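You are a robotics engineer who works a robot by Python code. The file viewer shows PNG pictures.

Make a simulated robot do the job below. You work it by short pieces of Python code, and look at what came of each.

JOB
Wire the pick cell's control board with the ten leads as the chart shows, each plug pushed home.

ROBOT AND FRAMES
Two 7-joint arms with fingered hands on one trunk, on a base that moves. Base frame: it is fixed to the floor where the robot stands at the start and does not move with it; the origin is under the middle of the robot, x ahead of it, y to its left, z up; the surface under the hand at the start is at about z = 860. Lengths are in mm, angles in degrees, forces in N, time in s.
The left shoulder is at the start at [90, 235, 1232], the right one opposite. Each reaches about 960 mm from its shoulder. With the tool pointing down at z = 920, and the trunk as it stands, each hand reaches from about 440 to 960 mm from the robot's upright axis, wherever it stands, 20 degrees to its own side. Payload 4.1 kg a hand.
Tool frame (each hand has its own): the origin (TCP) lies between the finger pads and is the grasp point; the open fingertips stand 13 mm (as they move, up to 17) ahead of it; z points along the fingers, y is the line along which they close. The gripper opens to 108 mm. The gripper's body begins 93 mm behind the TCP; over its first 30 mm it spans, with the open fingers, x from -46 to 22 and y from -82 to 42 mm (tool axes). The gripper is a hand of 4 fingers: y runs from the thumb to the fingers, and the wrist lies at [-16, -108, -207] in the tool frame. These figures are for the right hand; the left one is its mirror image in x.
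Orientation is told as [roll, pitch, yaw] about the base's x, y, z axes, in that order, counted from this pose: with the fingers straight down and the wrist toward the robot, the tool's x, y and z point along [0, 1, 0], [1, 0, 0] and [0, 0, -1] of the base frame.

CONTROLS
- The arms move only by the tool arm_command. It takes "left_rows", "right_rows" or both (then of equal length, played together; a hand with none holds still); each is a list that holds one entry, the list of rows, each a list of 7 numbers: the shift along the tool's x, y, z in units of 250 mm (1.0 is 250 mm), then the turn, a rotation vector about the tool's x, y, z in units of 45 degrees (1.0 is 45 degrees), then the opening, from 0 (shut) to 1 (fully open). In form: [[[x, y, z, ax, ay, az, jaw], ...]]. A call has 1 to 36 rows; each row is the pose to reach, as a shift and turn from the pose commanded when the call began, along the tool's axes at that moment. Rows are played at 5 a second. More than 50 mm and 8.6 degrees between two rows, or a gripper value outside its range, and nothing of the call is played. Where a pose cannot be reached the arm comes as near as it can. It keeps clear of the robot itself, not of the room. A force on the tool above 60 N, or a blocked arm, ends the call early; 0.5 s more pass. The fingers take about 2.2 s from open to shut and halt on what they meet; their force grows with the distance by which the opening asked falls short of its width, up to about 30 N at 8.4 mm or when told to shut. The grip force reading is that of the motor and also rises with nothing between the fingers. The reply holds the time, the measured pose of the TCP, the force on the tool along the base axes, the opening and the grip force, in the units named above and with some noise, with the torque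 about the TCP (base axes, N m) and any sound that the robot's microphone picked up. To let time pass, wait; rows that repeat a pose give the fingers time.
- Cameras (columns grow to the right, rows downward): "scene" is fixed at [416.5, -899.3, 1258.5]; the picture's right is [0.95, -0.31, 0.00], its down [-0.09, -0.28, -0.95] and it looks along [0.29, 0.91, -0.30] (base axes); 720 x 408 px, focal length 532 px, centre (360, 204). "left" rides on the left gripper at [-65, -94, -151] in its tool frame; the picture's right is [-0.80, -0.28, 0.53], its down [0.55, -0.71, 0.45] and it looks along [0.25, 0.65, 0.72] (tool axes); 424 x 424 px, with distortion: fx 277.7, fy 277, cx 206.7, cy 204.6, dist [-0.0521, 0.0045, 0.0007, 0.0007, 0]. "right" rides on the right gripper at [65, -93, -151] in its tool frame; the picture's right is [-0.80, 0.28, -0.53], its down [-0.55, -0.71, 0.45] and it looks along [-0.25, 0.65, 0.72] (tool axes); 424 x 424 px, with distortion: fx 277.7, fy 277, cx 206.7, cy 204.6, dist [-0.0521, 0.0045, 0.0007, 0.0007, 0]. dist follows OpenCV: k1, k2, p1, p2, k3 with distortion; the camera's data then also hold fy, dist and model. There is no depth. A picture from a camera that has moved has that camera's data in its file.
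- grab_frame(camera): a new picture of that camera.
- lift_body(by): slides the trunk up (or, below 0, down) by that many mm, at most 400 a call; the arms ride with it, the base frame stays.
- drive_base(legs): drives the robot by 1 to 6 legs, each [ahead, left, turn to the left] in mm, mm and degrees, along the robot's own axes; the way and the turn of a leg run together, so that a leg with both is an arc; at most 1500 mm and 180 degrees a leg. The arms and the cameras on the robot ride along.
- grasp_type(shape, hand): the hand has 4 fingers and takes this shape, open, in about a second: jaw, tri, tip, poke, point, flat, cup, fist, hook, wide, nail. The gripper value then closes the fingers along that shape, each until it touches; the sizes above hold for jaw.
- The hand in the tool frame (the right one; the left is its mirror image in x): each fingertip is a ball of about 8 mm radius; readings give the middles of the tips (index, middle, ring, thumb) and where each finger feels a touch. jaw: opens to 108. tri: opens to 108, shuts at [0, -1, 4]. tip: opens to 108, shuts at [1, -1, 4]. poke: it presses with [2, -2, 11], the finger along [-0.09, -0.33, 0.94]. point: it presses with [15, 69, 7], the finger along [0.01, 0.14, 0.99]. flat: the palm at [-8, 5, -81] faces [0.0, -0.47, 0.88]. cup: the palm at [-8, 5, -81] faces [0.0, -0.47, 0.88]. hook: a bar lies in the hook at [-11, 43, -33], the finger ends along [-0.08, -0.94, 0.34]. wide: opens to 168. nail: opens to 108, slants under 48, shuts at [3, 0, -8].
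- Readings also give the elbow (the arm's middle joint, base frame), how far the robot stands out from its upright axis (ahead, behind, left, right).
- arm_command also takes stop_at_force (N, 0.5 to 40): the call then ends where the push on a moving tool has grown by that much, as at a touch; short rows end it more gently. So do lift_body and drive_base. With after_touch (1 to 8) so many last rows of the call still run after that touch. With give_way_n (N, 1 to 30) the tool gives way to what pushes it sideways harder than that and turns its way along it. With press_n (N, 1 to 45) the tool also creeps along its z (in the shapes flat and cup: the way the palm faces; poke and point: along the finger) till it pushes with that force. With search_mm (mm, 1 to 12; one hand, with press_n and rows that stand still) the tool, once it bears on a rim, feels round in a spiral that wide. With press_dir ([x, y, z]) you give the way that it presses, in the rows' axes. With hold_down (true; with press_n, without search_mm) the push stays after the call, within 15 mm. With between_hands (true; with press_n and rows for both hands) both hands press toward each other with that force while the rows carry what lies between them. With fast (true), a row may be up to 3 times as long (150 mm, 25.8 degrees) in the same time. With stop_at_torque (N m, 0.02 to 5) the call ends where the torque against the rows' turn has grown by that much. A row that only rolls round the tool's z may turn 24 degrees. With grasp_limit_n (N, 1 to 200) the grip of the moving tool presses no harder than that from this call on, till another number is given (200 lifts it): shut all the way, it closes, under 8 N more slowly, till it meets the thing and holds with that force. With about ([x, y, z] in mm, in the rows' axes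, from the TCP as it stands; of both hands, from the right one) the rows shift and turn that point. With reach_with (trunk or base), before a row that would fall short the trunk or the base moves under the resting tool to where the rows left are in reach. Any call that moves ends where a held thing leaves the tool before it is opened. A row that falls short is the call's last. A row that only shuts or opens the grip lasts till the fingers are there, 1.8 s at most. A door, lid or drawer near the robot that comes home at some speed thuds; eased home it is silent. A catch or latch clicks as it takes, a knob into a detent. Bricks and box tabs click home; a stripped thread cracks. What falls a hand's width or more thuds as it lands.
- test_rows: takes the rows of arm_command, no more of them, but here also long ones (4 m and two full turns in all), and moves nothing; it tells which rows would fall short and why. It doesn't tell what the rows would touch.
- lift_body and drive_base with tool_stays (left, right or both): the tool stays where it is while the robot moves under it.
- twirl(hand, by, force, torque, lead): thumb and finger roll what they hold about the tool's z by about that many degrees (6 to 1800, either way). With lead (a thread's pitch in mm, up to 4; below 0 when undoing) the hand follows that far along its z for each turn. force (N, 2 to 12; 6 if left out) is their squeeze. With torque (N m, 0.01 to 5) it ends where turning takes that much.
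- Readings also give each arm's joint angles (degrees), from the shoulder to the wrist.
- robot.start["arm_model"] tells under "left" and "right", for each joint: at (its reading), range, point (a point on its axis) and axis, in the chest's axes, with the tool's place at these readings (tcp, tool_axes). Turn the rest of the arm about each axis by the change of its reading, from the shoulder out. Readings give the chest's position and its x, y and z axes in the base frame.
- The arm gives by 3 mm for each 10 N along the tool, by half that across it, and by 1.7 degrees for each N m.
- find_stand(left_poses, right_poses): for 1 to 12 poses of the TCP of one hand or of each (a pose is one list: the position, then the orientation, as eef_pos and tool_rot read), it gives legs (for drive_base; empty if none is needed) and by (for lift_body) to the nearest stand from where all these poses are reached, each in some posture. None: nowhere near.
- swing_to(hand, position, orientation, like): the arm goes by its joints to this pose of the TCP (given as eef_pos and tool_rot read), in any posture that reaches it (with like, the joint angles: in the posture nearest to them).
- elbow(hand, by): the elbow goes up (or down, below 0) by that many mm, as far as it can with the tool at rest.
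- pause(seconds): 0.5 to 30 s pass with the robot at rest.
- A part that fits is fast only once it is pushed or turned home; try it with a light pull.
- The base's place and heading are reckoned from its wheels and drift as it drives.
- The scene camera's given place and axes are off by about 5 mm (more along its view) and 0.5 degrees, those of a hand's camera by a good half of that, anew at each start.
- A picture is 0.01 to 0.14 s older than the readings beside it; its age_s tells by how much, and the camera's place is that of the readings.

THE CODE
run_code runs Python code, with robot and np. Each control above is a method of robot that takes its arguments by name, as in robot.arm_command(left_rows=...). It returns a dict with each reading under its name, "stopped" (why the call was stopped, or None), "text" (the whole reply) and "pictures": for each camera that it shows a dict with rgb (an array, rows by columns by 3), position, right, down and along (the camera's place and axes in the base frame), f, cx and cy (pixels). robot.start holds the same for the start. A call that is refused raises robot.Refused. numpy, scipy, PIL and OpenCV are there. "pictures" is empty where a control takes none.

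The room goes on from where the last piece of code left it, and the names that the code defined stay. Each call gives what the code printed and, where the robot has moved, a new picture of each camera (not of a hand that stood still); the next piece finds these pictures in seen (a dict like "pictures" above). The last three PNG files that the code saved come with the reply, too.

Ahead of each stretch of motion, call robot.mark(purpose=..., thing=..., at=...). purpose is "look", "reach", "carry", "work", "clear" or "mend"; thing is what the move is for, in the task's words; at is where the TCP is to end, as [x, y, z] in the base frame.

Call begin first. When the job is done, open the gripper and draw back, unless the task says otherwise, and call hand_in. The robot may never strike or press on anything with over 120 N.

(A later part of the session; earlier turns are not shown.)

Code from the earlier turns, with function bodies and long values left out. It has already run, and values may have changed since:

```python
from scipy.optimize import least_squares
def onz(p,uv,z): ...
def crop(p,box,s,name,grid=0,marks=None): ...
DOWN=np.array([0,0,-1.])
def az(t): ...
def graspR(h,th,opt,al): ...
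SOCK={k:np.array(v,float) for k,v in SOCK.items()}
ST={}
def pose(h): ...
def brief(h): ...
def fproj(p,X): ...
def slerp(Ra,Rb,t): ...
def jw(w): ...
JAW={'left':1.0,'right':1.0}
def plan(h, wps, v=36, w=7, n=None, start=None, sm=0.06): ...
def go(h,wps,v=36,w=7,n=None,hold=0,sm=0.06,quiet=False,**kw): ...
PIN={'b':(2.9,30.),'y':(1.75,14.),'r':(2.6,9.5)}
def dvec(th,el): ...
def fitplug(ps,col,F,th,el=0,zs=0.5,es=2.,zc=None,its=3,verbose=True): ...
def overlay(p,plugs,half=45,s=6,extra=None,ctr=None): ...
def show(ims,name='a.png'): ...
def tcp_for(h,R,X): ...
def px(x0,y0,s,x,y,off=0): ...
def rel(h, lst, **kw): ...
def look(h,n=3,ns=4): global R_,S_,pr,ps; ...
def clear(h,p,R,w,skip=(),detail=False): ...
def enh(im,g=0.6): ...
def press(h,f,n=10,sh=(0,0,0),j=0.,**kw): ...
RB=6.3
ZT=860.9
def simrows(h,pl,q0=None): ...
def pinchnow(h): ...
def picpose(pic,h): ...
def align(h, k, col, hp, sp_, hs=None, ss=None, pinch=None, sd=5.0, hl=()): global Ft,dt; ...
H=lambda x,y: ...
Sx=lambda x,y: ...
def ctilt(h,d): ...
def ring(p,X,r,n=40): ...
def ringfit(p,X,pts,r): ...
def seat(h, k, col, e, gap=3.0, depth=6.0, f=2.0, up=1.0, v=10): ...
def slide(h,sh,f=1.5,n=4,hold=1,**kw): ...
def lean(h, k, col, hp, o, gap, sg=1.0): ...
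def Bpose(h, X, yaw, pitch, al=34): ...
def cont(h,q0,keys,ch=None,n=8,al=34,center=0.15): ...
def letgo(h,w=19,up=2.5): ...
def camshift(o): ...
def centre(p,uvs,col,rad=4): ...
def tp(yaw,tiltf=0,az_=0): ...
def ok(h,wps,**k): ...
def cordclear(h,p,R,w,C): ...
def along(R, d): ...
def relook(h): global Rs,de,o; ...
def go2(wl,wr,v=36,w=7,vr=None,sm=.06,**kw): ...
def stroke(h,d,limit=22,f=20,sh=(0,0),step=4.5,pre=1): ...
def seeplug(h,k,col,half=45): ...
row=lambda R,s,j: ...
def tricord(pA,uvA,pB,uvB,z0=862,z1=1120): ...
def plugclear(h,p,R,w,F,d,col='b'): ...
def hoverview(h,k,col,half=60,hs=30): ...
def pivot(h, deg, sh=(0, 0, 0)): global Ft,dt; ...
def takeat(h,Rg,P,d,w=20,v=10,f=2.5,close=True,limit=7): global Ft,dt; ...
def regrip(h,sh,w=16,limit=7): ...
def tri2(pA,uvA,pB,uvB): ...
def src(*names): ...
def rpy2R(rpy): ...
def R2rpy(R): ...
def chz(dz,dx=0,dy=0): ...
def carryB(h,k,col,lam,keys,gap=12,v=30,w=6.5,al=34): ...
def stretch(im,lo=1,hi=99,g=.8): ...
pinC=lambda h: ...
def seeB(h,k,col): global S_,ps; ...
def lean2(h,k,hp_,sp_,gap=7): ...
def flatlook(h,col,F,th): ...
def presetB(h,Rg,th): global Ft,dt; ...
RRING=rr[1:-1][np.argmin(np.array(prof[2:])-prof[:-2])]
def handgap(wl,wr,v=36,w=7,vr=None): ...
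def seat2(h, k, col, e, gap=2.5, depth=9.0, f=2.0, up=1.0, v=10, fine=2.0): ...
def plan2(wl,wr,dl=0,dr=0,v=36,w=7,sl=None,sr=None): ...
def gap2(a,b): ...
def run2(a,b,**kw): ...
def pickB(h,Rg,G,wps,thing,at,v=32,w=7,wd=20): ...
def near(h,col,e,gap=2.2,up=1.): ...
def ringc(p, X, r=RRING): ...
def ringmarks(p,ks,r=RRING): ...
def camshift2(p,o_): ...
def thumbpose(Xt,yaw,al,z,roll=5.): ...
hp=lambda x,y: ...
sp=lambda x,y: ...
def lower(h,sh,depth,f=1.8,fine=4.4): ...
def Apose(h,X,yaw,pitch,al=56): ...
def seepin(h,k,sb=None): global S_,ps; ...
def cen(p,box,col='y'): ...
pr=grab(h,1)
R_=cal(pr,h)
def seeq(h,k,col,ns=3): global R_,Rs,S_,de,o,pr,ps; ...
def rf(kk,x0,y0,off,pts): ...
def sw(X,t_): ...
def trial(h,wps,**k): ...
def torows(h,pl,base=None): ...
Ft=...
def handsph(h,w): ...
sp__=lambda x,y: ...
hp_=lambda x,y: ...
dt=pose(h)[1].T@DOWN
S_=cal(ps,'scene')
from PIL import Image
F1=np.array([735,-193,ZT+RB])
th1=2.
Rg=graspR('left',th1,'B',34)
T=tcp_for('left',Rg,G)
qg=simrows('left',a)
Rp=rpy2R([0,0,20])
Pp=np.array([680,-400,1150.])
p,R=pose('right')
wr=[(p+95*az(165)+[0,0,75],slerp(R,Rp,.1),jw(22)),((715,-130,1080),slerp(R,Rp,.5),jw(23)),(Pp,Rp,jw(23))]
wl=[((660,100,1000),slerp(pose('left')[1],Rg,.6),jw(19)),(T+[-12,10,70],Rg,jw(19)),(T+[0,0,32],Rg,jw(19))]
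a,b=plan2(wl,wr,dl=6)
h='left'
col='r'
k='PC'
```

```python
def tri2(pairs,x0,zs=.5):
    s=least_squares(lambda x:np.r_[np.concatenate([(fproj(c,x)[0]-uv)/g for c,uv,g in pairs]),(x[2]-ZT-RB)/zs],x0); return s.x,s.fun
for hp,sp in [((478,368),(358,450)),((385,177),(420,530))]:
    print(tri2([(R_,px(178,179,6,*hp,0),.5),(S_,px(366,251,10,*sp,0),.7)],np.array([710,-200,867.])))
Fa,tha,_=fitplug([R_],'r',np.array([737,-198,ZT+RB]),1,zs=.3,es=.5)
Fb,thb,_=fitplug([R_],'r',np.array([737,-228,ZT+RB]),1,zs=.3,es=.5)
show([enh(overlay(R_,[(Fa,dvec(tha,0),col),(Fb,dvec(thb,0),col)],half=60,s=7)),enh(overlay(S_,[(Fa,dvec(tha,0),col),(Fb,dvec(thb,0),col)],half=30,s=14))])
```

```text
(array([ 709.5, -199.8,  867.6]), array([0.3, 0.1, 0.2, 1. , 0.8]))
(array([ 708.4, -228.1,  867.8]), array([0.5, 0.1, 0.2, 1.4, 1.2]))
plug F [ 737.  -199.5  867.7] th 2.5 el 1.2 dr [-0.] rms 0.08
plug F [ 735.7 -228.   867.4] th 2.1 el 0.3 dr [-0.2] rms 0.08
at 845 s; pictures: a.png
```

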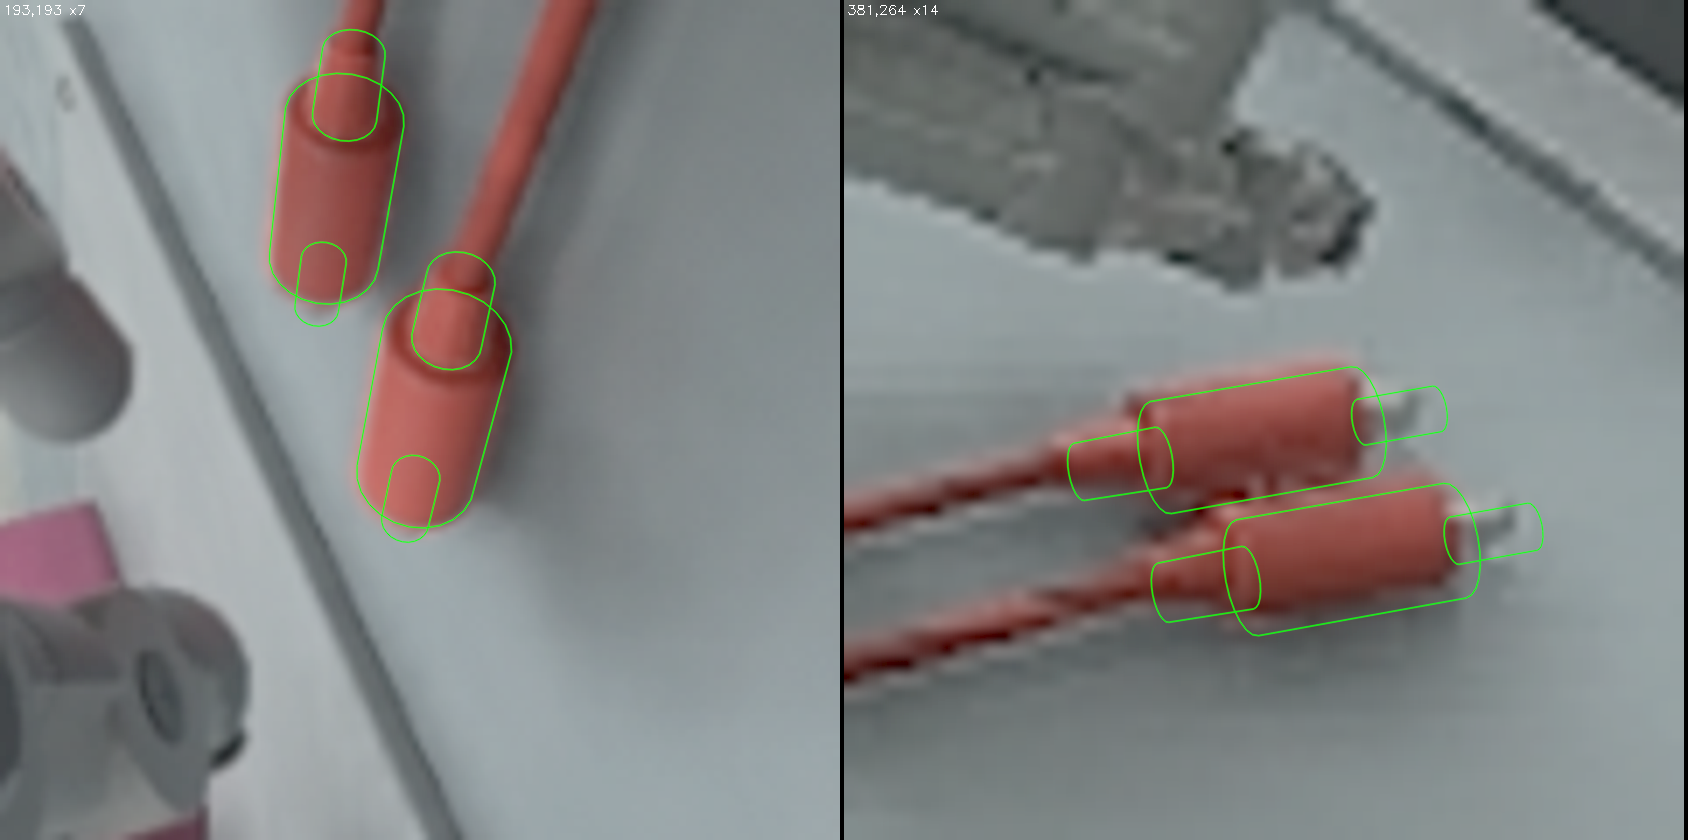

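```python
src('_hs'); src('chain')
def plugclear(h,p,R,w,F,th):
    A=handsph(h,w); X=p+A[:,:3]@R.T; d=az(th); Y=X-F; s=Y@d; r=np.linalg.norm(Y-s[:,None]*d,axis=1)
    def cyl(s0,s1,rr): return np.hypot(np.maximum(np.maximum(s0-s,s-s1),0),np.maximum(r-rr,0))-A[:,3]
    D=np.minimum(cyl(-25,0,RB),cyl(-36,-25,3.5)); i=D.argmin(); return round(D[i],1),A[i].round().tolist()
for al in (34,42):
  for s in (-13,-15,-18):
    Rg=graspR('left',2.5,'B',al); G=Fa+s*az(2.5); G[2]=ZT+8.6; T=tcp_for('left',Rg,G)
    print(al,s,[ (w,plugclear('left',T,Rg,w,Fb,thb)) for w in (13,17)])
u=fproj(R_,np.array([picpose(pr,'left')[0]+picpose(pr,'left')[1]@a[:3] for a in handsph('left',19)[:40]]))
print(handsph('left',19)[:16])
```

```text
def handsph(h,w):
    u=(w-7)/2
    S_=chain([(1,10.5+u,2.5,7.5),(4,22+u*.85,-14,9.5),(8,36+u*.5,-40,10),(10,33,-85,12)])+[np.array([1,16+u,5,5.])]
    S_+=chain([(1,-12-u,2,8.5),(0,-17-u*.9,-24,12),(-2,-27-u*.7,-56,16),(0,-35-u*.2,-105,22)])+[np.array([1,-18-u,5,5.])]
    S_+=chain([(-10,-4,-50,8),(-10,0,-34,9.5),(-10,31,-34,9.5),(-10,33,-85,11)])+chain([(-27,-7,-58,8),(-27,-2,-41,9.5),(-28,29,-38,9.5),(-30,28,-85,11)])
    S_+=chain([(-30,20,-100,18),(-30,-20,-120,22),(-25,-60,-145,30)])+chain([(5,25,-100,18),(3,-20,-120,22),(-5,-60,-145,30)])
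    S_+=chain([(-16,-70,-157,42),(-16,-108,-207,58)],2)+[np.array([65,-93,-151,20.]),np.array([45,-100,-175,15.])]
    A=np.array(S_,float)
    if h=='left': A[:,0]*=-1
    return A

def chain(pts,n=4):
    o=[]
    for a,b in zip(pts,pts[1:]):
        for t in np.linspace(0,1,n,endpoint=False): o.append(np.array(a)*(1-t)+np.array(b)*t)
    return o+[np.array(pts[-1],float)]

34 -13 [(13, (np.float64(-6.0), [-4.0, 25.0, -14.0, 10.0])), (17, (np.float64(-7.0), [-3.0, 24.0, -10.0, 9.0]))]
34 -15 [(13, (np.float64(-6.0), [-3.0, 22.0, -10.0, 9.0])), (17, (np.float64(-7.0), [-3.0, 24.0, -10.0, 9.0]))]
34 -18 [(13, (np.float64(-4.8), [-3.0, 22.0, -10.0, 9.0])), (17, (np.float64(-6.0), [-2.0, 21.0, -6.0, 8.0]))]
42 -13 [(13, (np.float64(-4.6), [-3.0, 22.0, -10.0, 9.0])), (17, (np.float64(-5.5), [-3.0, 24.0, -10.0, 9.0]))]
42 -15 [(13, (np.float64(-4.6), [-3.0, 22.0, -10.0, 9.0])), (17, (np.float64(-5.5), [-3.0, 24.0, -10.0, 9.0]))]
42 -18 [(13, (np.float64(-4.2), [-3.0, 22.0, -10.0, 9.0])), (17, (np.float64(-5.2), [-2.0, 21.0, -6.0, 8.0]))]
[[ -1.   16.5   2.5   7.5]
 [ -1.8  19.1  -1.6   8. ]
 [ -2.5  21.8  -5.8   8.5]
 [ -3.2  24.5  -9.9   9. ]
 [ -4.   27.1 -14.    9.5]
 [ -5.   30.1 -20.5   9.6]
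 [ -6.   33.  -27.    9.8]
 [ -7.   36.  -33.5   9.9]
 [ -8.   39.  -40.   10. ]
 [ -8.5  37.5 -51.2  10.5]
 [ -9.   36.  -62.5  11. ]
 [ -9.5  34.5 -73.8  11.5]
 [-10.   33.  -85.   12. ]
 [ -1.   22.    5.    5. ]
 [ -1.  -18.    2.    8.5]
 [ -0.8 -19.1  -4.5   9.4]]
at 845 s; pictures: none, as the robot has not moved
```

```python
thg=thb+4
Rg=graspR('left',thg,'B',34); G=Fb-15*az(thb); G[2]=ZT+8.6
lat=az(thb+90)
for o_ in (0,-1,-1.5,-2,-3):
    T=tcp_for('left',Rg,G+o_*lat); print(o_,plugclear('left',T,Rg,16.5,Fa,tha),plugclear('left',T,Rg,16.5,Fb,thb))
G=G-1.8*lat; T=tcp_for('left',Rg,G)
p,R=picpose(pr,h); pm,Rm=pose(h)
robot.mark(purpose='reach',thing='first plug of the last red lead',at=[float(x) for x in T])
go(h,[(T+(pm-p)+[0,0,14],Rg,jw(16.5))],v=16,w=4)
look(h)
Fa,tha,_=fitplug([R_],'r',Fa,tha,zs=.3,es=.5); Fb,thb,_=fitplug([R_],'r',Fb,thb,zs=.3,es=.5)
p,R=picpose(pr,h); c=np.array(ST[h+'_fingertips']); print('thumb',p+R@c[3],'index',p+R@c[0]); print('thumb lateral to plugs',(p+R@c[3]-Fa)@lat,(p+R@c[3]-Fb)@lat)
show([enh(overlay(R_,[(Fa,dvec(tha,0),col),(Fb,dvec(thb,0),col)],half=60,s=7)),enh(overlay(S_,[(Fa,dvec(tha,0),col),(Fb,dvec(thb,0),col)],half=30,s=14))])
```

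```text
0 (np.float64(-5.0), [-1.0, -23.0, 5.0, 5.0]) (np.float64(1.6), [-1.0, -17.0, 2.0, 8.0])
-1 (np.float64(-4.3), [-1.0, -23.0, 5.0, 5.0]) (np.float64(0.6), [-1.0, -17.0, 2.0, 8.0])
-1.5 (np.float64(-3.8), [-1.0, -23.0, 5.0, 5.0]) (np.float64(0.1), [-1.0, -17.0, 2.0, 8.0])
-2 (np.float64(-3.3), [-1.0, -23.0, 5.0, 5.0]) (np.float64(-0.4), [-1.0, -17.0, 2.0, 8.0])
-3 (np.float64(-2.3), [-1.0, -23.0, 5.0, 5.0]) (np.float64(-1.4), [-1.0, -17.0, 2.0, 8.0])
t 846.6 left pos [720.0, -227.2, 881.4] rot [56.0, 0.1, -83.9] F [-0.2, -0.3, 0.3] T [0.03, -0.01, -0.03] open 17.2 grip 0.0 q [52.0, 5.2, -86.4, 83.6, -14.6, -54.9, 16.9] tips [-1.0, 15.9, 3.0] [-0.4, -17.0, 2.8] stopped None
   >> left joints allow a turn about the tool's z of: [110.0, -60.0]
   err [ 0.6  1.  -1.8] ang 0.1
plug F [ 737.3 -197.6  868.3] th 4.8 el 5.5 dr [-0.3] rms 0.13
plug F [ 735.6 -225.7  868. ] th 2.8 el 2.3 dr [-0.2] rms 0.12
thumb [ 720.5 -212.5  881.8] index [ 723.8 -245.2  881. ]
thumb lateral to plugs -14.248490928562118 13.8194503661753
at 847 s; pictures: scene, left, a.png
```

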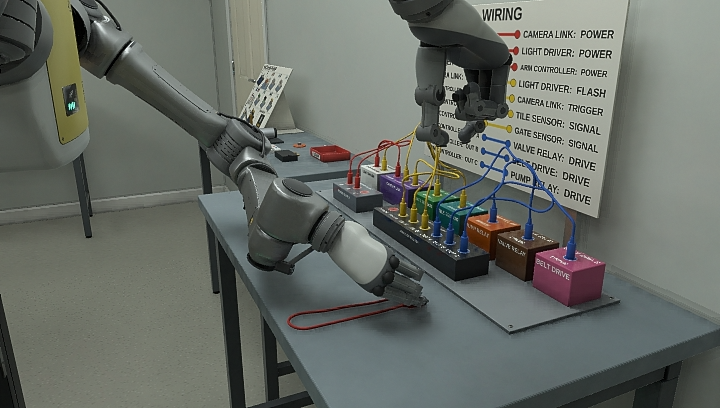

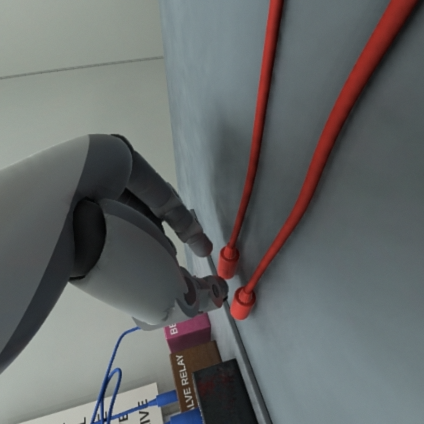

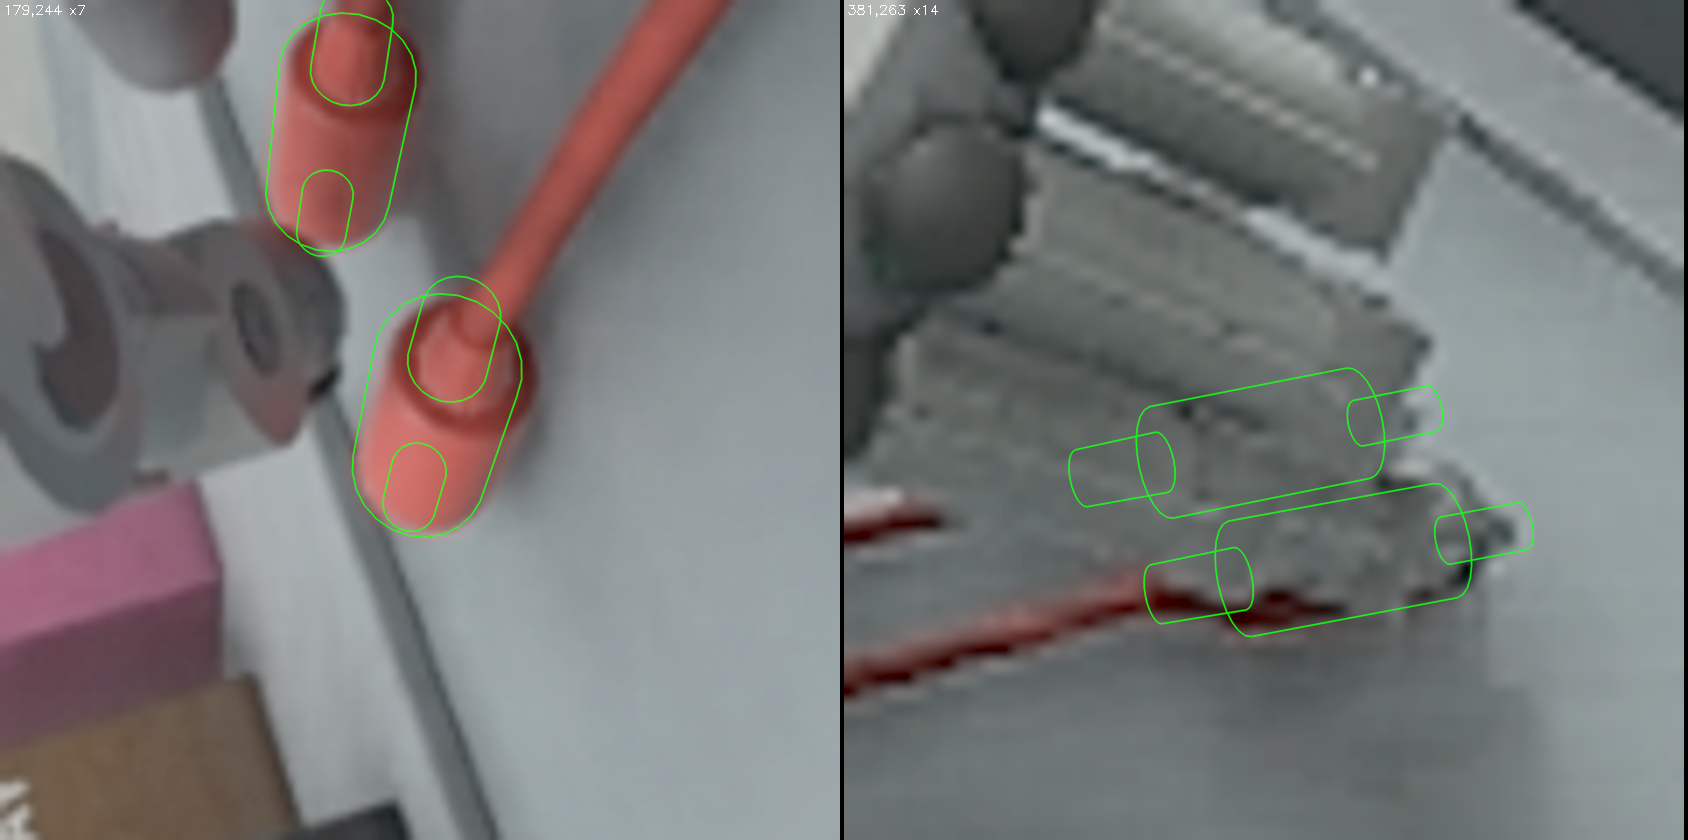

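```python
p,R=picpose(pr,h); print(p,pose(h)[0],R_['position'])
for hp,X0 in [((465,371),[709.5,-199.8,867.6]),((353,62),[708.4,-228.1,867.8])]:
    uv=px(179,244,7,*hp,0); print(uv,fproj(R_,np.array(X0))[0],onz(R_,uv[None],867.2),onz(R_,uv[None],867.8))
c=np.array(ST[h+'_fingertips'])
M=[p+R@c[0],p+R@c[3]]+[p+R@c[3]-[0,0,z] for z in (6,12.5)]+[p+R@c[0]-[0,0,z] for z in (6,12.5)]
show([enh(overlay(R_,[(np.array([735.7,-228,867.4]),dvec(2.1,0),col),(np.array([737,-199.5,867.5]),dvec(2.5,0),col)],half=50,s=9,extra=M))])
```

```text
[ 720.2 -229.6  883.6] [ 720.  -227.2  881.4] [ 549.5 -155.5  909.4]
[244.9 296.5] [244.2 293.2] [[ 712.1 -198.5  867.2]] [[ 709.8 -197.9  867.8]]
[228.9 252.4] [228.2 250.6] [[ 710.5 -227.8  867.2]] [[ 708.2 -226.7  867.8]]
at 847 s; pictures: a.png
```

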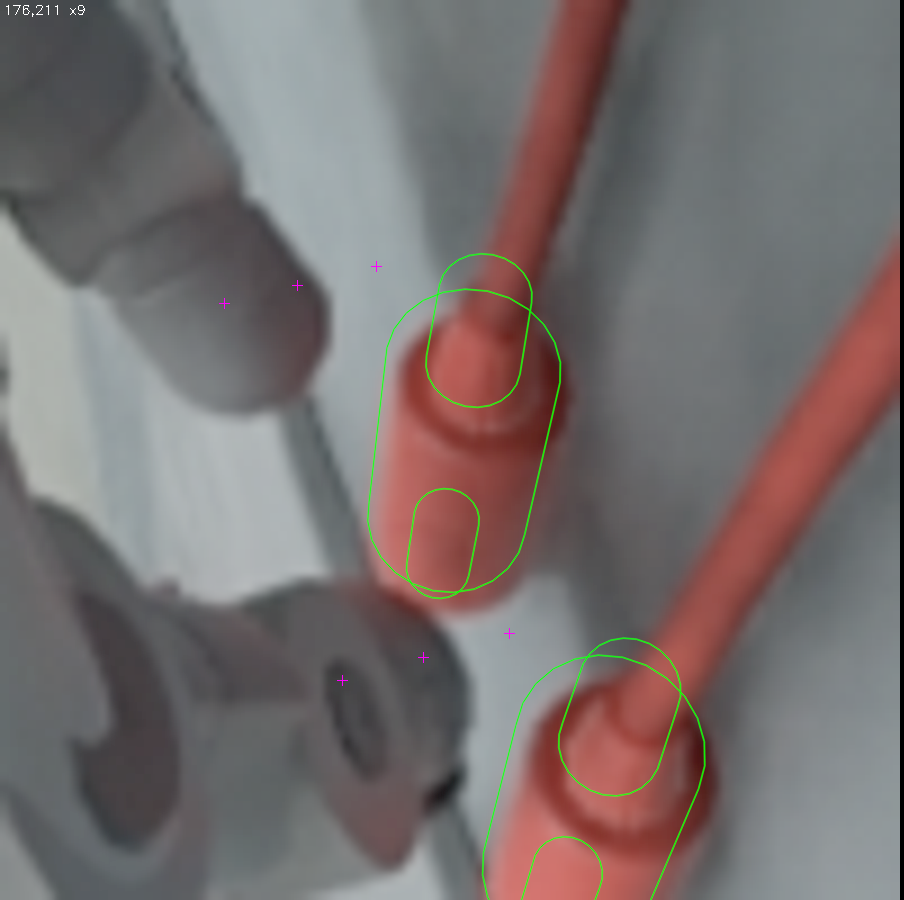

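```python
look(h,ns=1); p,R=picpose(pr,h); print(p)
Fa,tha,_=fitplug([R_],'r',np.array([737,-199.5,867.5]),2.5,zs=.3,es=.5); Fb,thb,_=fitplug([R_],'r',np.array([735.7,-228,867.4]),2.1,zs=.3,es=.5)
print('thumb',p+R@c[3],'index',p+R@c[0]); print('thumb lateral to plugs',(p+R@c[3]-Fa)@lat,(p+R@c[3]-Fb)@lat)
M=[p+R@c[0],p+R@c[3]]+[p+R@c[3]-[0,0,z] for z in (6,12.5)]+[p+R@c[0]-[0,0,z] for z in (6,12.5)]
show([enh(overlay(R_,[(np.array([735.7,-228,867.4]),dvec(2.1,0),col),(np.array([737,-199.5,867.5]),dvec(2.5,0),col)],half=55,s=8,extra=M,ctr=p+R@c[3]))])
# test the carry from here
Gx=Fb-15*az(thb); presetB(h,Rg,thb)
keys=[((712,-205,915),352,8),((690,-100,935),312,20),((665,25,950),272,42),((665,150,965),238,68),((710,225,975),215,86),((765,240,960),207,90)]
wps,Ti=carryB(h,'PC','r',207,keys)
ok(h,[(p-[0,0,14],Rg,0),(p,Rg,0)]+wps); pl=plan(h,wps,v=30,w=6.5); simrows(h,pl); print(len(pl),[clear(h,x[0],x[1],13) for x in pl])
```

```text
[ 720.2 -229.6  883.6]
plug F [ 737.3 -197.6  868.3] th 4.9 el 5.7 dr [-0.3] rms 0.14
plug F [ 735.5 -225.7  868. ] th 2.7 el 2.3 dr [-0.2] rms 0.12
thumb [ 720.5 -212.5  881.8] index [ 723.8 -245.2  881. ]
thumb lateral to plugs -14.255908045504338 13.82250292028638
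32 rows: every row is in reach
sim: q [107, 21, -145, 77, -78, 67, 14] worst 7 minmarg 2 arm 91 maxstep 12 elbow [ 590.  211. 1393.]
32 [12.6, 23.2, 35.9, 44.8, 49.6, 53.0, 56.2, 59.3, 62.3, 65.2, 67.7, 69.8, 72.0, 74.1, 76.4, 78.7, 80.9, 83.1, 85.2, 87.4, 89.8, 92.3, 94.8, 97.0, 98.9, 87.7, 77.9, 67.2, 54.3, 32.8, 15.8, 13.0]
at 847 s; pictures: scene, a.png
```

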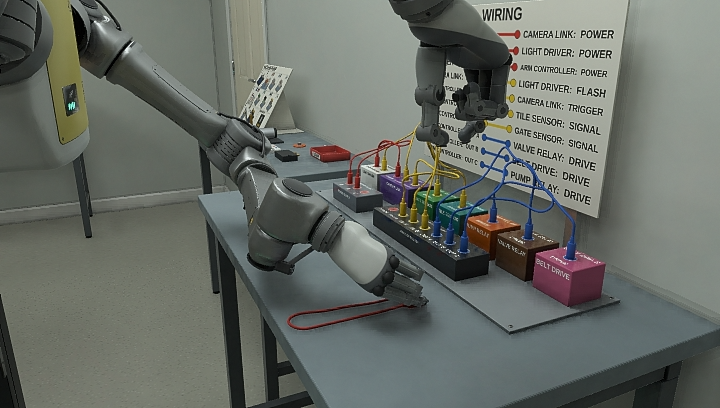

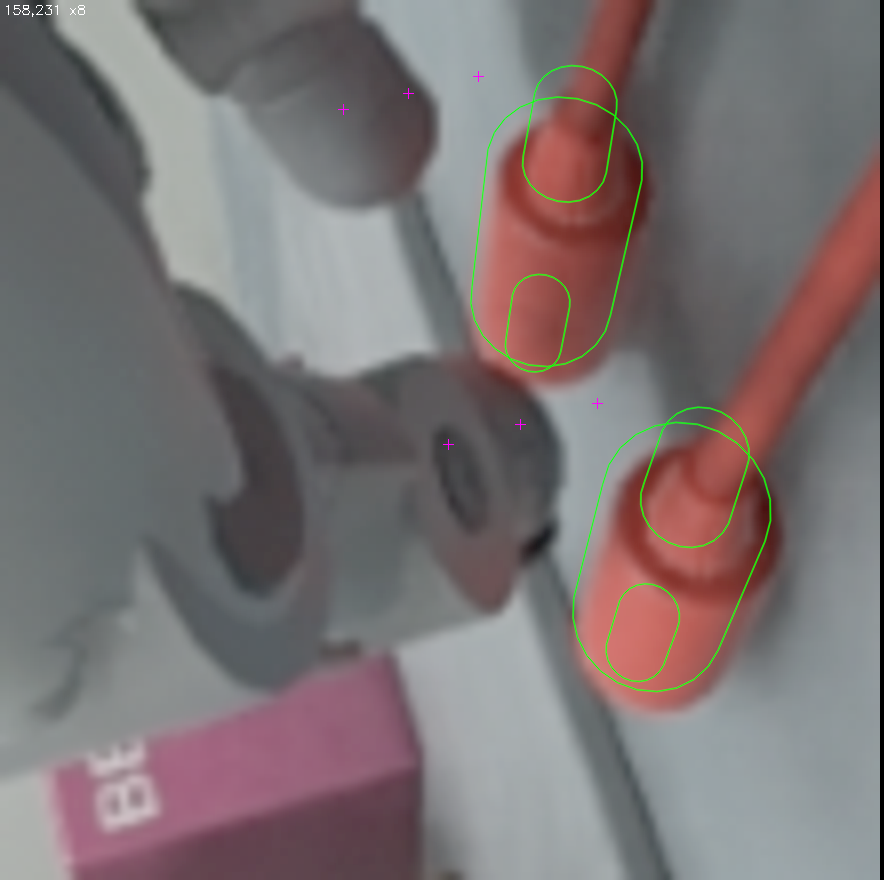

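```python
p0=pose(h)[0]
r=rel(h,[([0,0,-z],jw(16.5)) for z in (3.5,7,10,12.3,13.8)],stop_at_force=2.0)
print('down',pose(h)[0],ST[h+'_ft_force'],'stop' if ST['stopped'] else None,ST[h+'_touch'])
zt=(pose(h)[0]+pose(h)[1]@np.array(ST[h+'_fingertips'])[[0,3]].mean(0))[2]; print('tips z',zt)
if zt<ZT+10.8:
    press(h,4,n=3,grasp_limit_n=8); JAW[h]=0; ctilt(h,dt)
    robot.mark(purpose='carry',thing='red plug to POWER SUPPLY: C',at=[float(x) for x in Ti])
    rel(h,[([0,0,3],0.),([0,0,9],0.),([0,0,15],0.)]); print(ST[h+'_touch']); tl=ctilt(h,dt)
    if tl is not None and tl<20:
        go(h,wps,v=30,w=6.5); ctilt(h,dt); seeq(h,k,col)
```

```text
down [ 720.1 -228.5  869.5] [-0.5, -0.9, 1.6] stop [[-2.8, 18.1, 13.0], None, None, None]
tips z 867.2372190974737
t 850.2 left pos [720.5, -228.1, 870.0] rot [56.2, -0.2, -83.9] F [0.5, -0.7, 4.8] T [-0.04, -0.08, 0.01] open 10.4 grip 7.9 q [50.9, 4.8, -86.7, 81.6, -16.2, -53.3, 17.7] tips [-1.3, 13.1, 4.5] [0.4, -11.9, 2.9] stopped None
   >> left_touch: [[-1.7, 9.7, 7.7], -, -, [-2.6, -6.7, 4.0]]
   >> left joints allow a turn about the tool's z of: [110.0, -60.0]
moved [0.4 0.4 0.5]
tilt idx 32 thumb 31 mean 31 | axial 2.3 -0.6 | touch dist 16.8 tips 25.1
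[[-0.7, 6.5, 5.1], None, None, [-2.0, -6.5, 3.9]]
tilt idx -1 thumb 16 mean 7 | axial 0.6 -0.1 | touch dist 13.1 tips 26.1
t 858.2 left pos [787.7, 242.6, 944.5] rot [-34.1, 1.8, 117.1] F [0.1, 0.3, -0.4] T [0.01, 0.03, 0.02] open 10.4 grip 3.9 q [99.6, 29.8, -127.0, 78.5, -93.9, 80.7, 16.3] tips [-1.6, 10.9, 3.6] [0.0, -11.4, 3.1] stopped None
   >> left_touch: [[-1.6, 6.9, 3.7], -, -, [-2.6, -5.9, 3.5]]
   >> left joints allow a turn about the tool's z of: [110.0, -160.0]
   err [ 0.3 -1.3 -0.7] ang 0.2
tilt idx 1 thumb 23 mean 12 | axial -0.0 -1.0 | touch dist 12.8 tips 22.4
left 
de [0. 0. 0.] tip-sock [-1.1 -0.2 10.3]
scene crop [349 164] x20 off 804
at 858 s; pictures: scene, left, c.png, a.png
```

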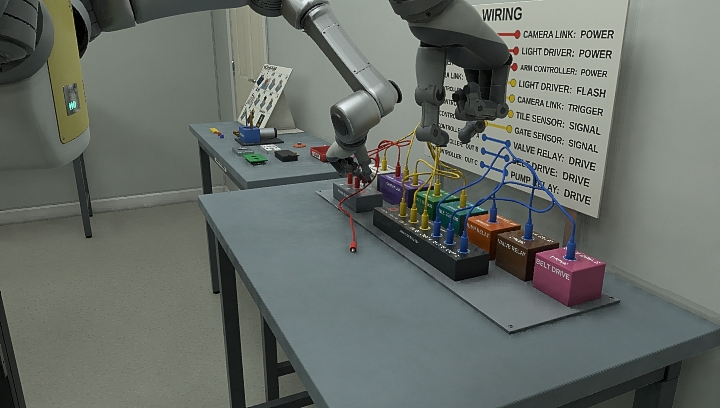

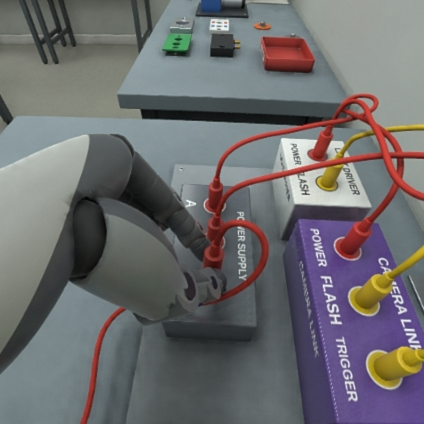

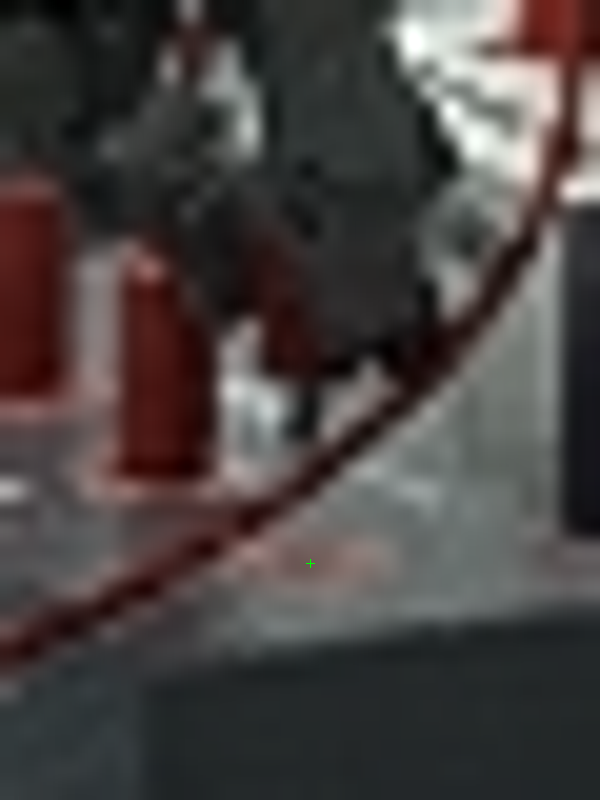

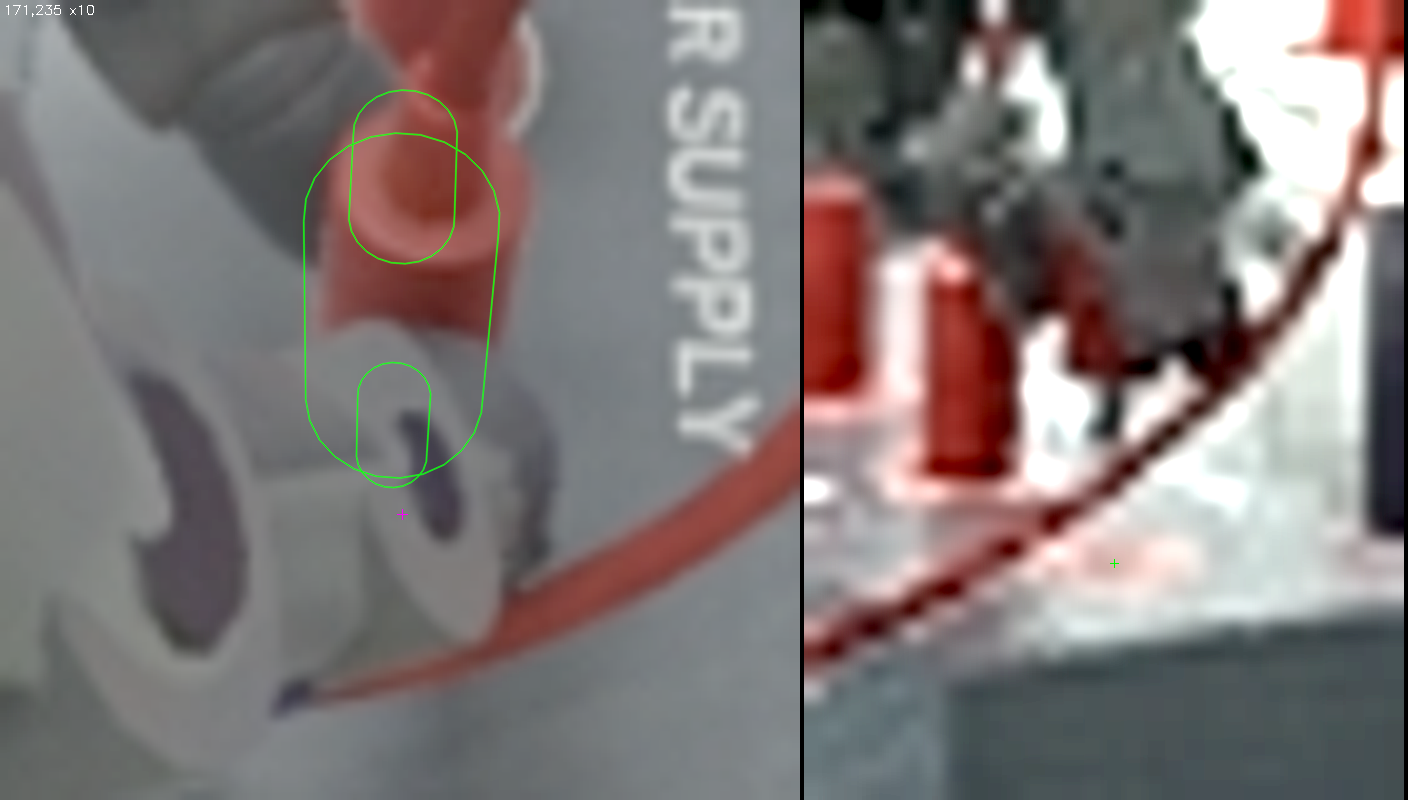

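```python
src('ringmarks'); print(RRING)
ims=[]
for kk in ['PB','CP','CF']:
    u=fproj(R_,SOCK[kk])[0].astype(int); x0,y0=u[0]-32,u[1]-40
    M=[fproj(R_,SOCK[kk]+RRING*az(a))[0] for a in range(0,360,30)]
    if kk=='PB': M+=[fproj(R_,SOCK['PA']+RRING*az(a))[0] for a in range(0,360,30)]; y0-=15
    ims.append(enh(crop(R_,(x0,y0,x0+64,y0+85),8,'c.png',marks=M))); print(kk,x0,y0)
show(ims)
```

```text
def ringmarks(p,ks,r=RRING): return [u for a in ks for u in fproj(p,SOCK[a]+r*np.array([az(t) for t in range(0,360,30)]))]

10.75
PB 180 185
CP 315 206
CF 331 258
at 858 s; pictures: c.png, a.png
```

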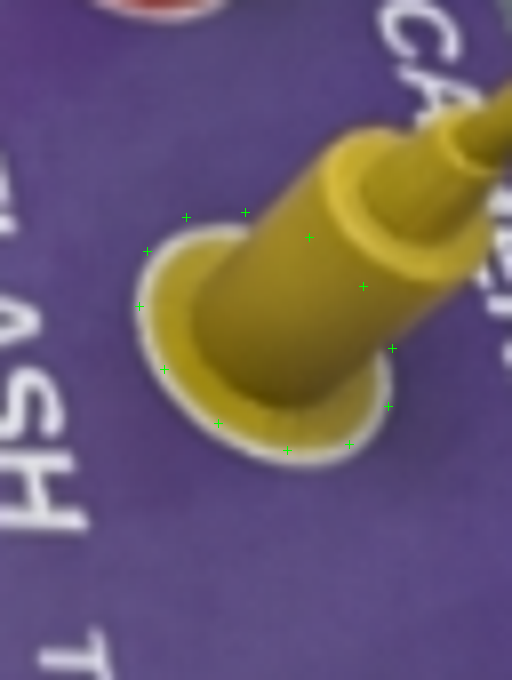

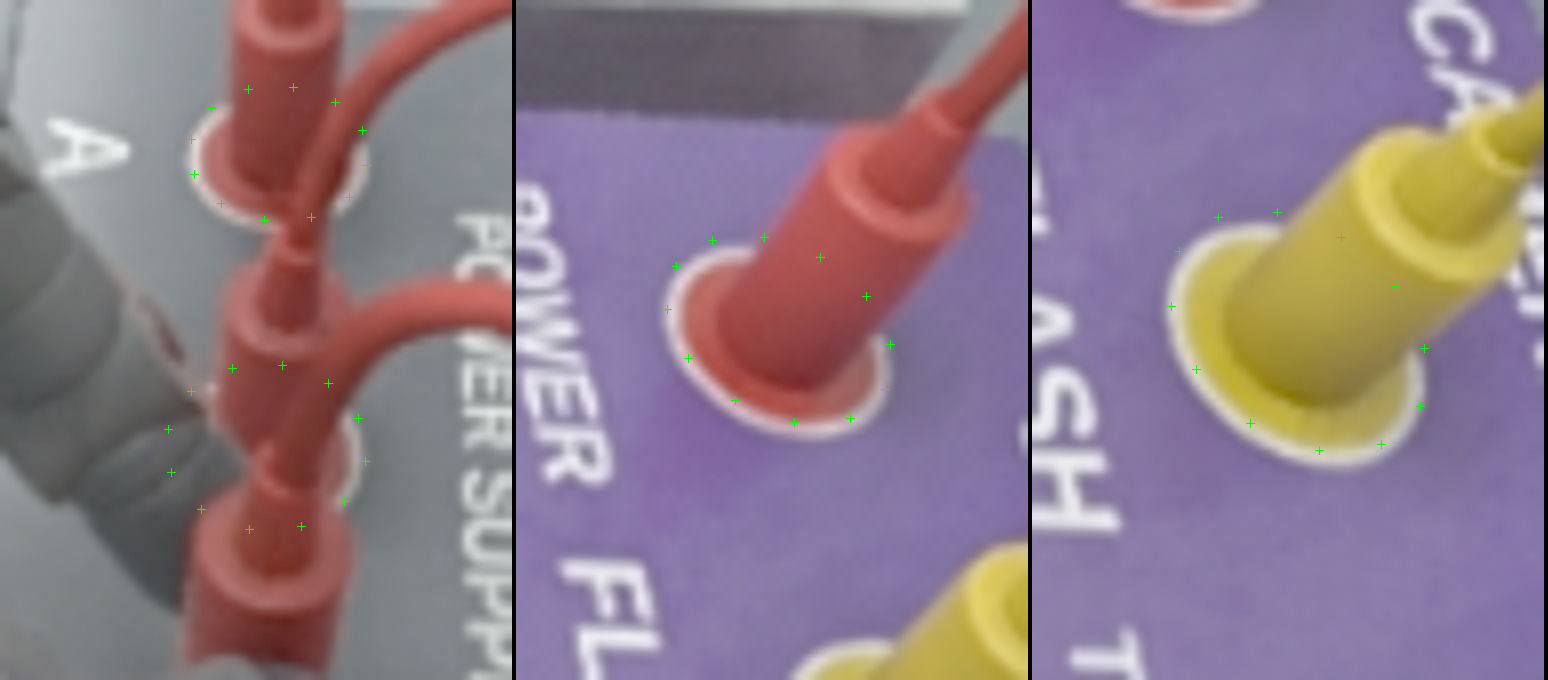

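```python
hs=[(SOCK['PA'],rf('PA',180,185,0,[(226,105),(195,135),(189,165),(200,200),(240,224),(280,231),(345,213),(368,175)])),
    (SOCK['CP'],rf('CP',315,206,516,[(755,245),(705,252),(672,285),(668,325),(700,385),(760,425),(820,438),(875,420),(892,380)])),
    (SOCK['CF'],rf('CF',331,258,1032,[(1280,227),(1230,227),(1180,255),(1168,305),(1195,385),(1260,447),(1335,467),(1400,450),(1425,395)]))]
e=align(h,k,col,[(-25,px(180,185,8,272,549,0),.5)],[(9.5,px(349,164,20,1104,437,804),np.array([.3,.5])),(0,px(349,164,20,1108,370,804),np.array([.4,.5]))],hs=hs,ss=px(349,164,20,1118,563,804),hl=[(px(180,185,8,260,660,0),.5)])
print(Ft,dt)
p,R=picpose(pr,h); print(p,pose(h)[0])
show([enh(overlay(R_,[(p+R@Ft,R@dt,col)],half=40,s=10))])
```

```text
ring off [ 0.1 -1.5] res [ 0.3  0.  -0.1  0.3 -0.1 -0.1  0.3  0.1]
ring off [-0.2 -1.4] res [ 0.3  0.2  0.  -0.   0.1  0.   0.2  0.3 -0. ]
ring off [-0.4 -1.4] res [-0.  -0.   0.2 -0.1 -0.1  0.1 -0.1  0.2  0. ]
e [  1.2  -2.7 -14.1] sd [0.5 1.5 0.9] dir [ -3.    2.6 -99.9] delta [-0.   1.   0.7] maxres 2.6
[ 3.   0.3 14.9] [0.6 0.1 0.8]
[786.2 243.7 943.5] [787.7 242.6 944.5]
at 858 s; pictures: a.png
```

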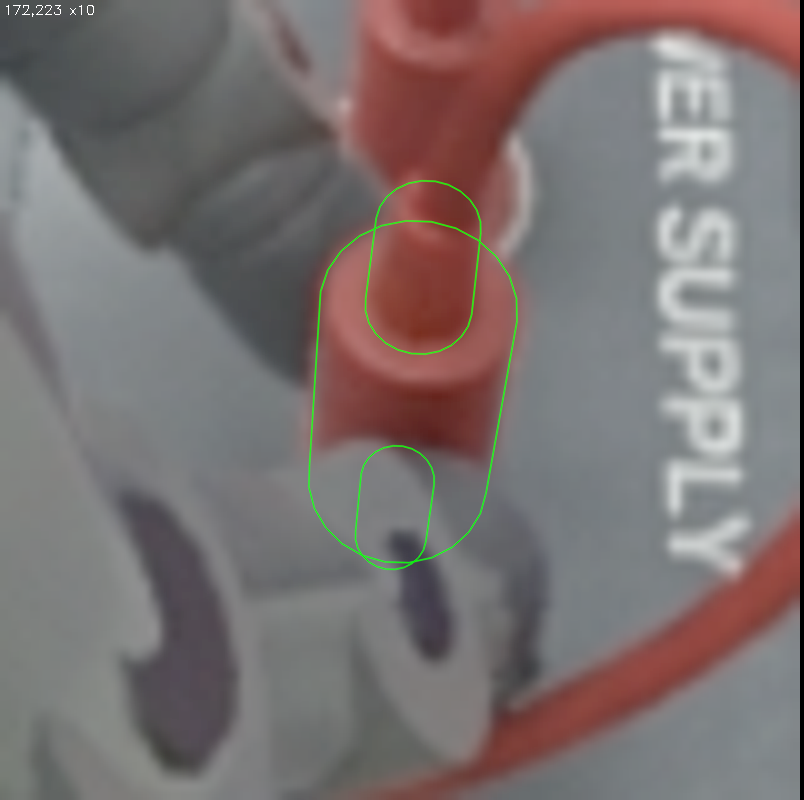

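```python
from scipy import ndimage as ndi
g=R_['rgb'].astype(float)
def big(x0,y0,x1,y1,s):
    a=g[y0:y1,x0:x1]; a=a[...,1]*1.0+a[...,0]*.5; m=(g[y0:y1,x0:x1,0]>1.35*g[y0:y1,x0:x1,1]); lo,hi=np.percentile(a[m],[1,99.5]); a=np.clip((a-lo)/(hi-lo),0,1)*255
    return Image.fromarray(a.astype(np.uint8)).resize(((x1-x0)*s,(y1-y0)*s),Image.BICUBIC)
big(198,210,232,272,16).save('a.png')
print(R_['position'],SOCK['PB'],[fproj(R_,SOCK['PB']+[0,-1.4,z])[0] for z in (25,26,27,35,36,37,38)])
print([fproj(R_,SOCK['CP']+[-.2,-1.4,z])[0] for z in (25,26,27,35,36,37,38)], px(315,206,8,900,185,516),px(315,206,8,938,112,516))
```

```text
[ 802.5  154.6 1108. ] [786.4 286.6 906.6] [array([213.5, 224.1]), array([213.6, 223.4]), array([213.6, 222.6]), array([214. , 216.3]), array([214. , 215.5]), array([214.1, 214.7]), array([214.1, 213.8])]
[array([361.4, 229.1]), array([362. , 228.2]), array([362.6, 227.4]), array([367.8, 220.5]), array([368.4, 219.6]), array([369.1, 218.7]), array([369.8, 217.8])] [362.5 228.6] [367.2 219.5]
at 858 s; pictures: a.png
```

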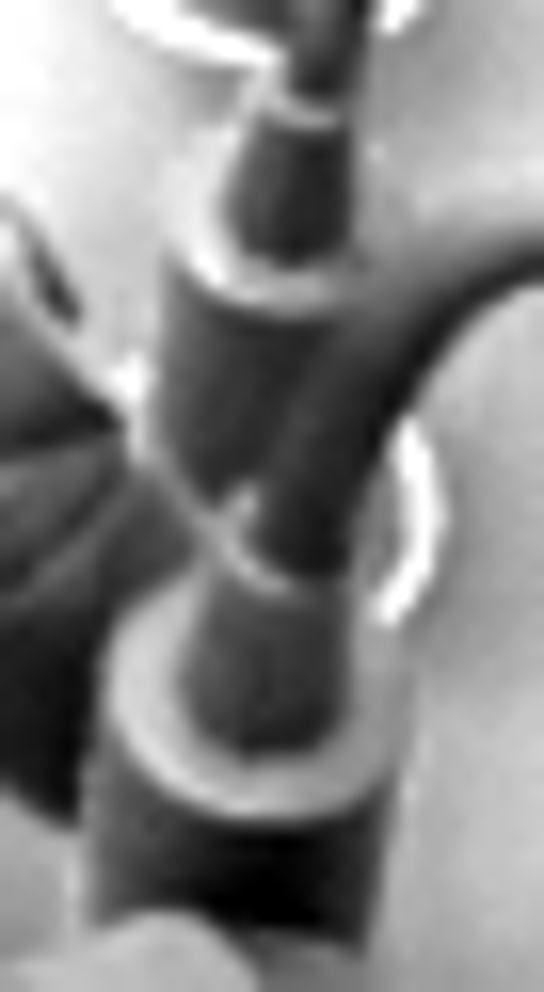

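```python
def nearedge(C,d,r):
    a=np.cross(d,[1,0,0]); a/=np.linalg.norm(a); b=np.cross(d,a); t=np.linspace(0,2*np.pi,180); return fproj(R_,C+r*(np.cos(t)[:,None]*a+np.sin(t)[:,None]*b))[:,1].max()
C=SOCK['PB']+[0,-1.4,26]
print('PB rear',nearedge(C,DOWN,RB),'obs',210+312/16-.5)
for L in (10,11,12): print(L,nearedge(C,DOWN,RB)-nearedge(C+[0,0,L],DOWN,3.0),'obs 11.5')
C=p+R@(Ft-25*dt); print('held rear',nearedge(C,R@dt,RB),'obs',210+825/16-.5)
for ty in (-.1,-.05,0,.05,.1):
    d=np.array([-.03,ty,-1]); d/=np.linalg.norm(d); print(ty,[round(nearedge(C,d,RB)-nearedge(C-d*L,d,3.0),2) for L in (10,11,12)],'obs 14.25')
```

```text
PB rear 229.88046922075208 obs 229.0
10 11.28344385966605 obs 11.5
11 12.098819896416813 obs 11.5
12 12.92017384717201 obs 11.5
held rear 262.0530121842342 obs 261.0625
-0.1 [np.float64(14.1), np.float64(15.11), np.float64(16.14)] obs 14.25
-0.05 [np.float64(13.57), np.float64(14.52), np.float64(15.47)] obs 14.25
0 [np.float64(13.0), np.float64(13.88), np.float64(14.76)] obs 14.25
0.05 [np.float64(12.4), np.float64(13.2), np.float64(14.0)] obs 14.25
0.1 [np.float64(11.76), np.float64(12.48), np.float64(13.22)] obs 14.25
at 858 s; pictures: none, as the robot has not moved
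```

```python
def align2(h,k,col,hp,sp_,hs=None,ss=None,pinch=None,sd=5.,hl=(),dirp=None):
    global Ft,dt
    p,R=picpose(pr,h); a=np.cross(dt,[0,1,0]); a/=np.linalg.norm(a); b=np.cross(dt,a); off=0 if ss is None else ss-fproj(S_,SOCK[k])[0]
    pin=pinchnow(h) if pinch is None else pinch
    def un(x):
        d=dt+a*np.radians(x[3])+b*np.radians(x[4]); return x[:3],d/np.linalg.norm(d),x[5:8]
    def res(x):
        F,d,de=un(x); o=[(fproj(R_,p+R@(F+d*s))[0]-uv)/sg for s,uv,sg in hp]+[(fproj(S_,p+de+R@(F+d*s))[0]+off-uv)/sg for s,uv,sg in sp_]
        for uv,sg in hl:
            A,B=fproj(R_,np.array([p+R@(F-26*d),p+R@F])); u=(B-A)/np.linalg.norm(B-A); o.append([(u[0]*(uv-A)[1]-u[1]*(uv-A)[0])/sg])
        for X,uv in ([] if hs is None else hs): o.append((fproj(R_,X-de)[0]-uv)/.4)
        if dirp: o.append([((R@d)@dirp[0]-dirp[1])/dirp[2]])
        o+=[x[3:5]/sd,(F-Ft)/5,de/1.5,np.cross(pin-F,d)/.9]
        return np.concatenate(o)
    s=least_squares(res,np.r_[Ft,0,0,0,0,0]); Ft,dt,de=un(s.x); cov=np.linalg.inv(s.jac.T@s.jac)
    f=lambda x:(lambda F,d,de:p+de+R@(F+d*PIN[col][1]))(*un(x)); J=np.array([(f(s.x+1e-3*v)-f(s.x))/1e-3 for v in np.eye(8)]).T
    e=SOCK[k]-f(s.x); print('e',e,'sd',np.sqrt(np.diag(J@cov@J.T)),'dir',100*R@dt,'delta',de,'maxres %.1f'%np.abs(s.fun).max()); print(s.fun); return e
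e=align2(h,k,col,[(-25,px(180,185,8,272,549,0),.5)],[(9.5,px(349,164,20,1104,437,804),np.array([.3,.5])),(0,px(349,164,20,1108,370,804),np.array([.4,.5]))],hs=hs,ss=px(349,164,20,1118,563,804),hl=[(px(180,185,8,260,660,0),.5)],dirp=(np.array([0,1,0.]),-.07,.035))
print(Ft,dt)
```

```text
e [  1.3  -0.1 -14.1] sd [0.5 1.1 0.8] dir [ -4.1  -3.1 -99.9] delta [-0.1  0.9  0.8] maxres 2.3
[-0.  -0.4  0.5  1.   0.2 -0.2 -1.2  0.3  0.2 -0.3  0.3  0.3 -0.3  1.1 -0.4  0.5  0.1 -0.2 -0.1 -0.1  0.6  0.6  1.3 -2.3 -0.9]
[ 3.7 -0.7 14.6] [0.6 0.  0.8]
at 858 s; pictures: none, as the robot has not moved
```

```python
robot.mark(purpose='work',thing='red plug into POWER SUPPLY: C',at=[float(x) for x in pose(h)[0]+e-[0,0,9]])
near(h,col,e+[0,-.3,0],gap=2.6,up=.9); seeq(h,k,col); brief(h)
```

```text
tilt idx 13 thumb 31 mean 22 | axial -1.5 0.3 | touch dist 13.8 tips 23.8
left 
de [0. 0. 0.] tip-sock [-0.7 -0.4  2.9]
scene crop [349 164] x20 off 804
t 859.5 left pos [788.0, 242.5, 932.4] rot [-36.8, 1.4, 117.2] F [-0.5, -0.2, -0.2] T [0.01, 0.03, 0.02] open 8.3 grip 3.5 q [96.5, 29.0, -124.5, 77.7, -98.6, 83.2, 19.4] tips [-0.3, 12.3, 5.0] [0.0, -11.4, 3.1] stopped None
   >> left_touch: [[-2.0, 7.3, 4.6], -, -, [-2.2, -6.5, 5.0]]
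   >> left joints allow a turn about the tool's z of: [110.0, -150.0]
at 859 s; pictures: scene, left, c.png, a.png
```

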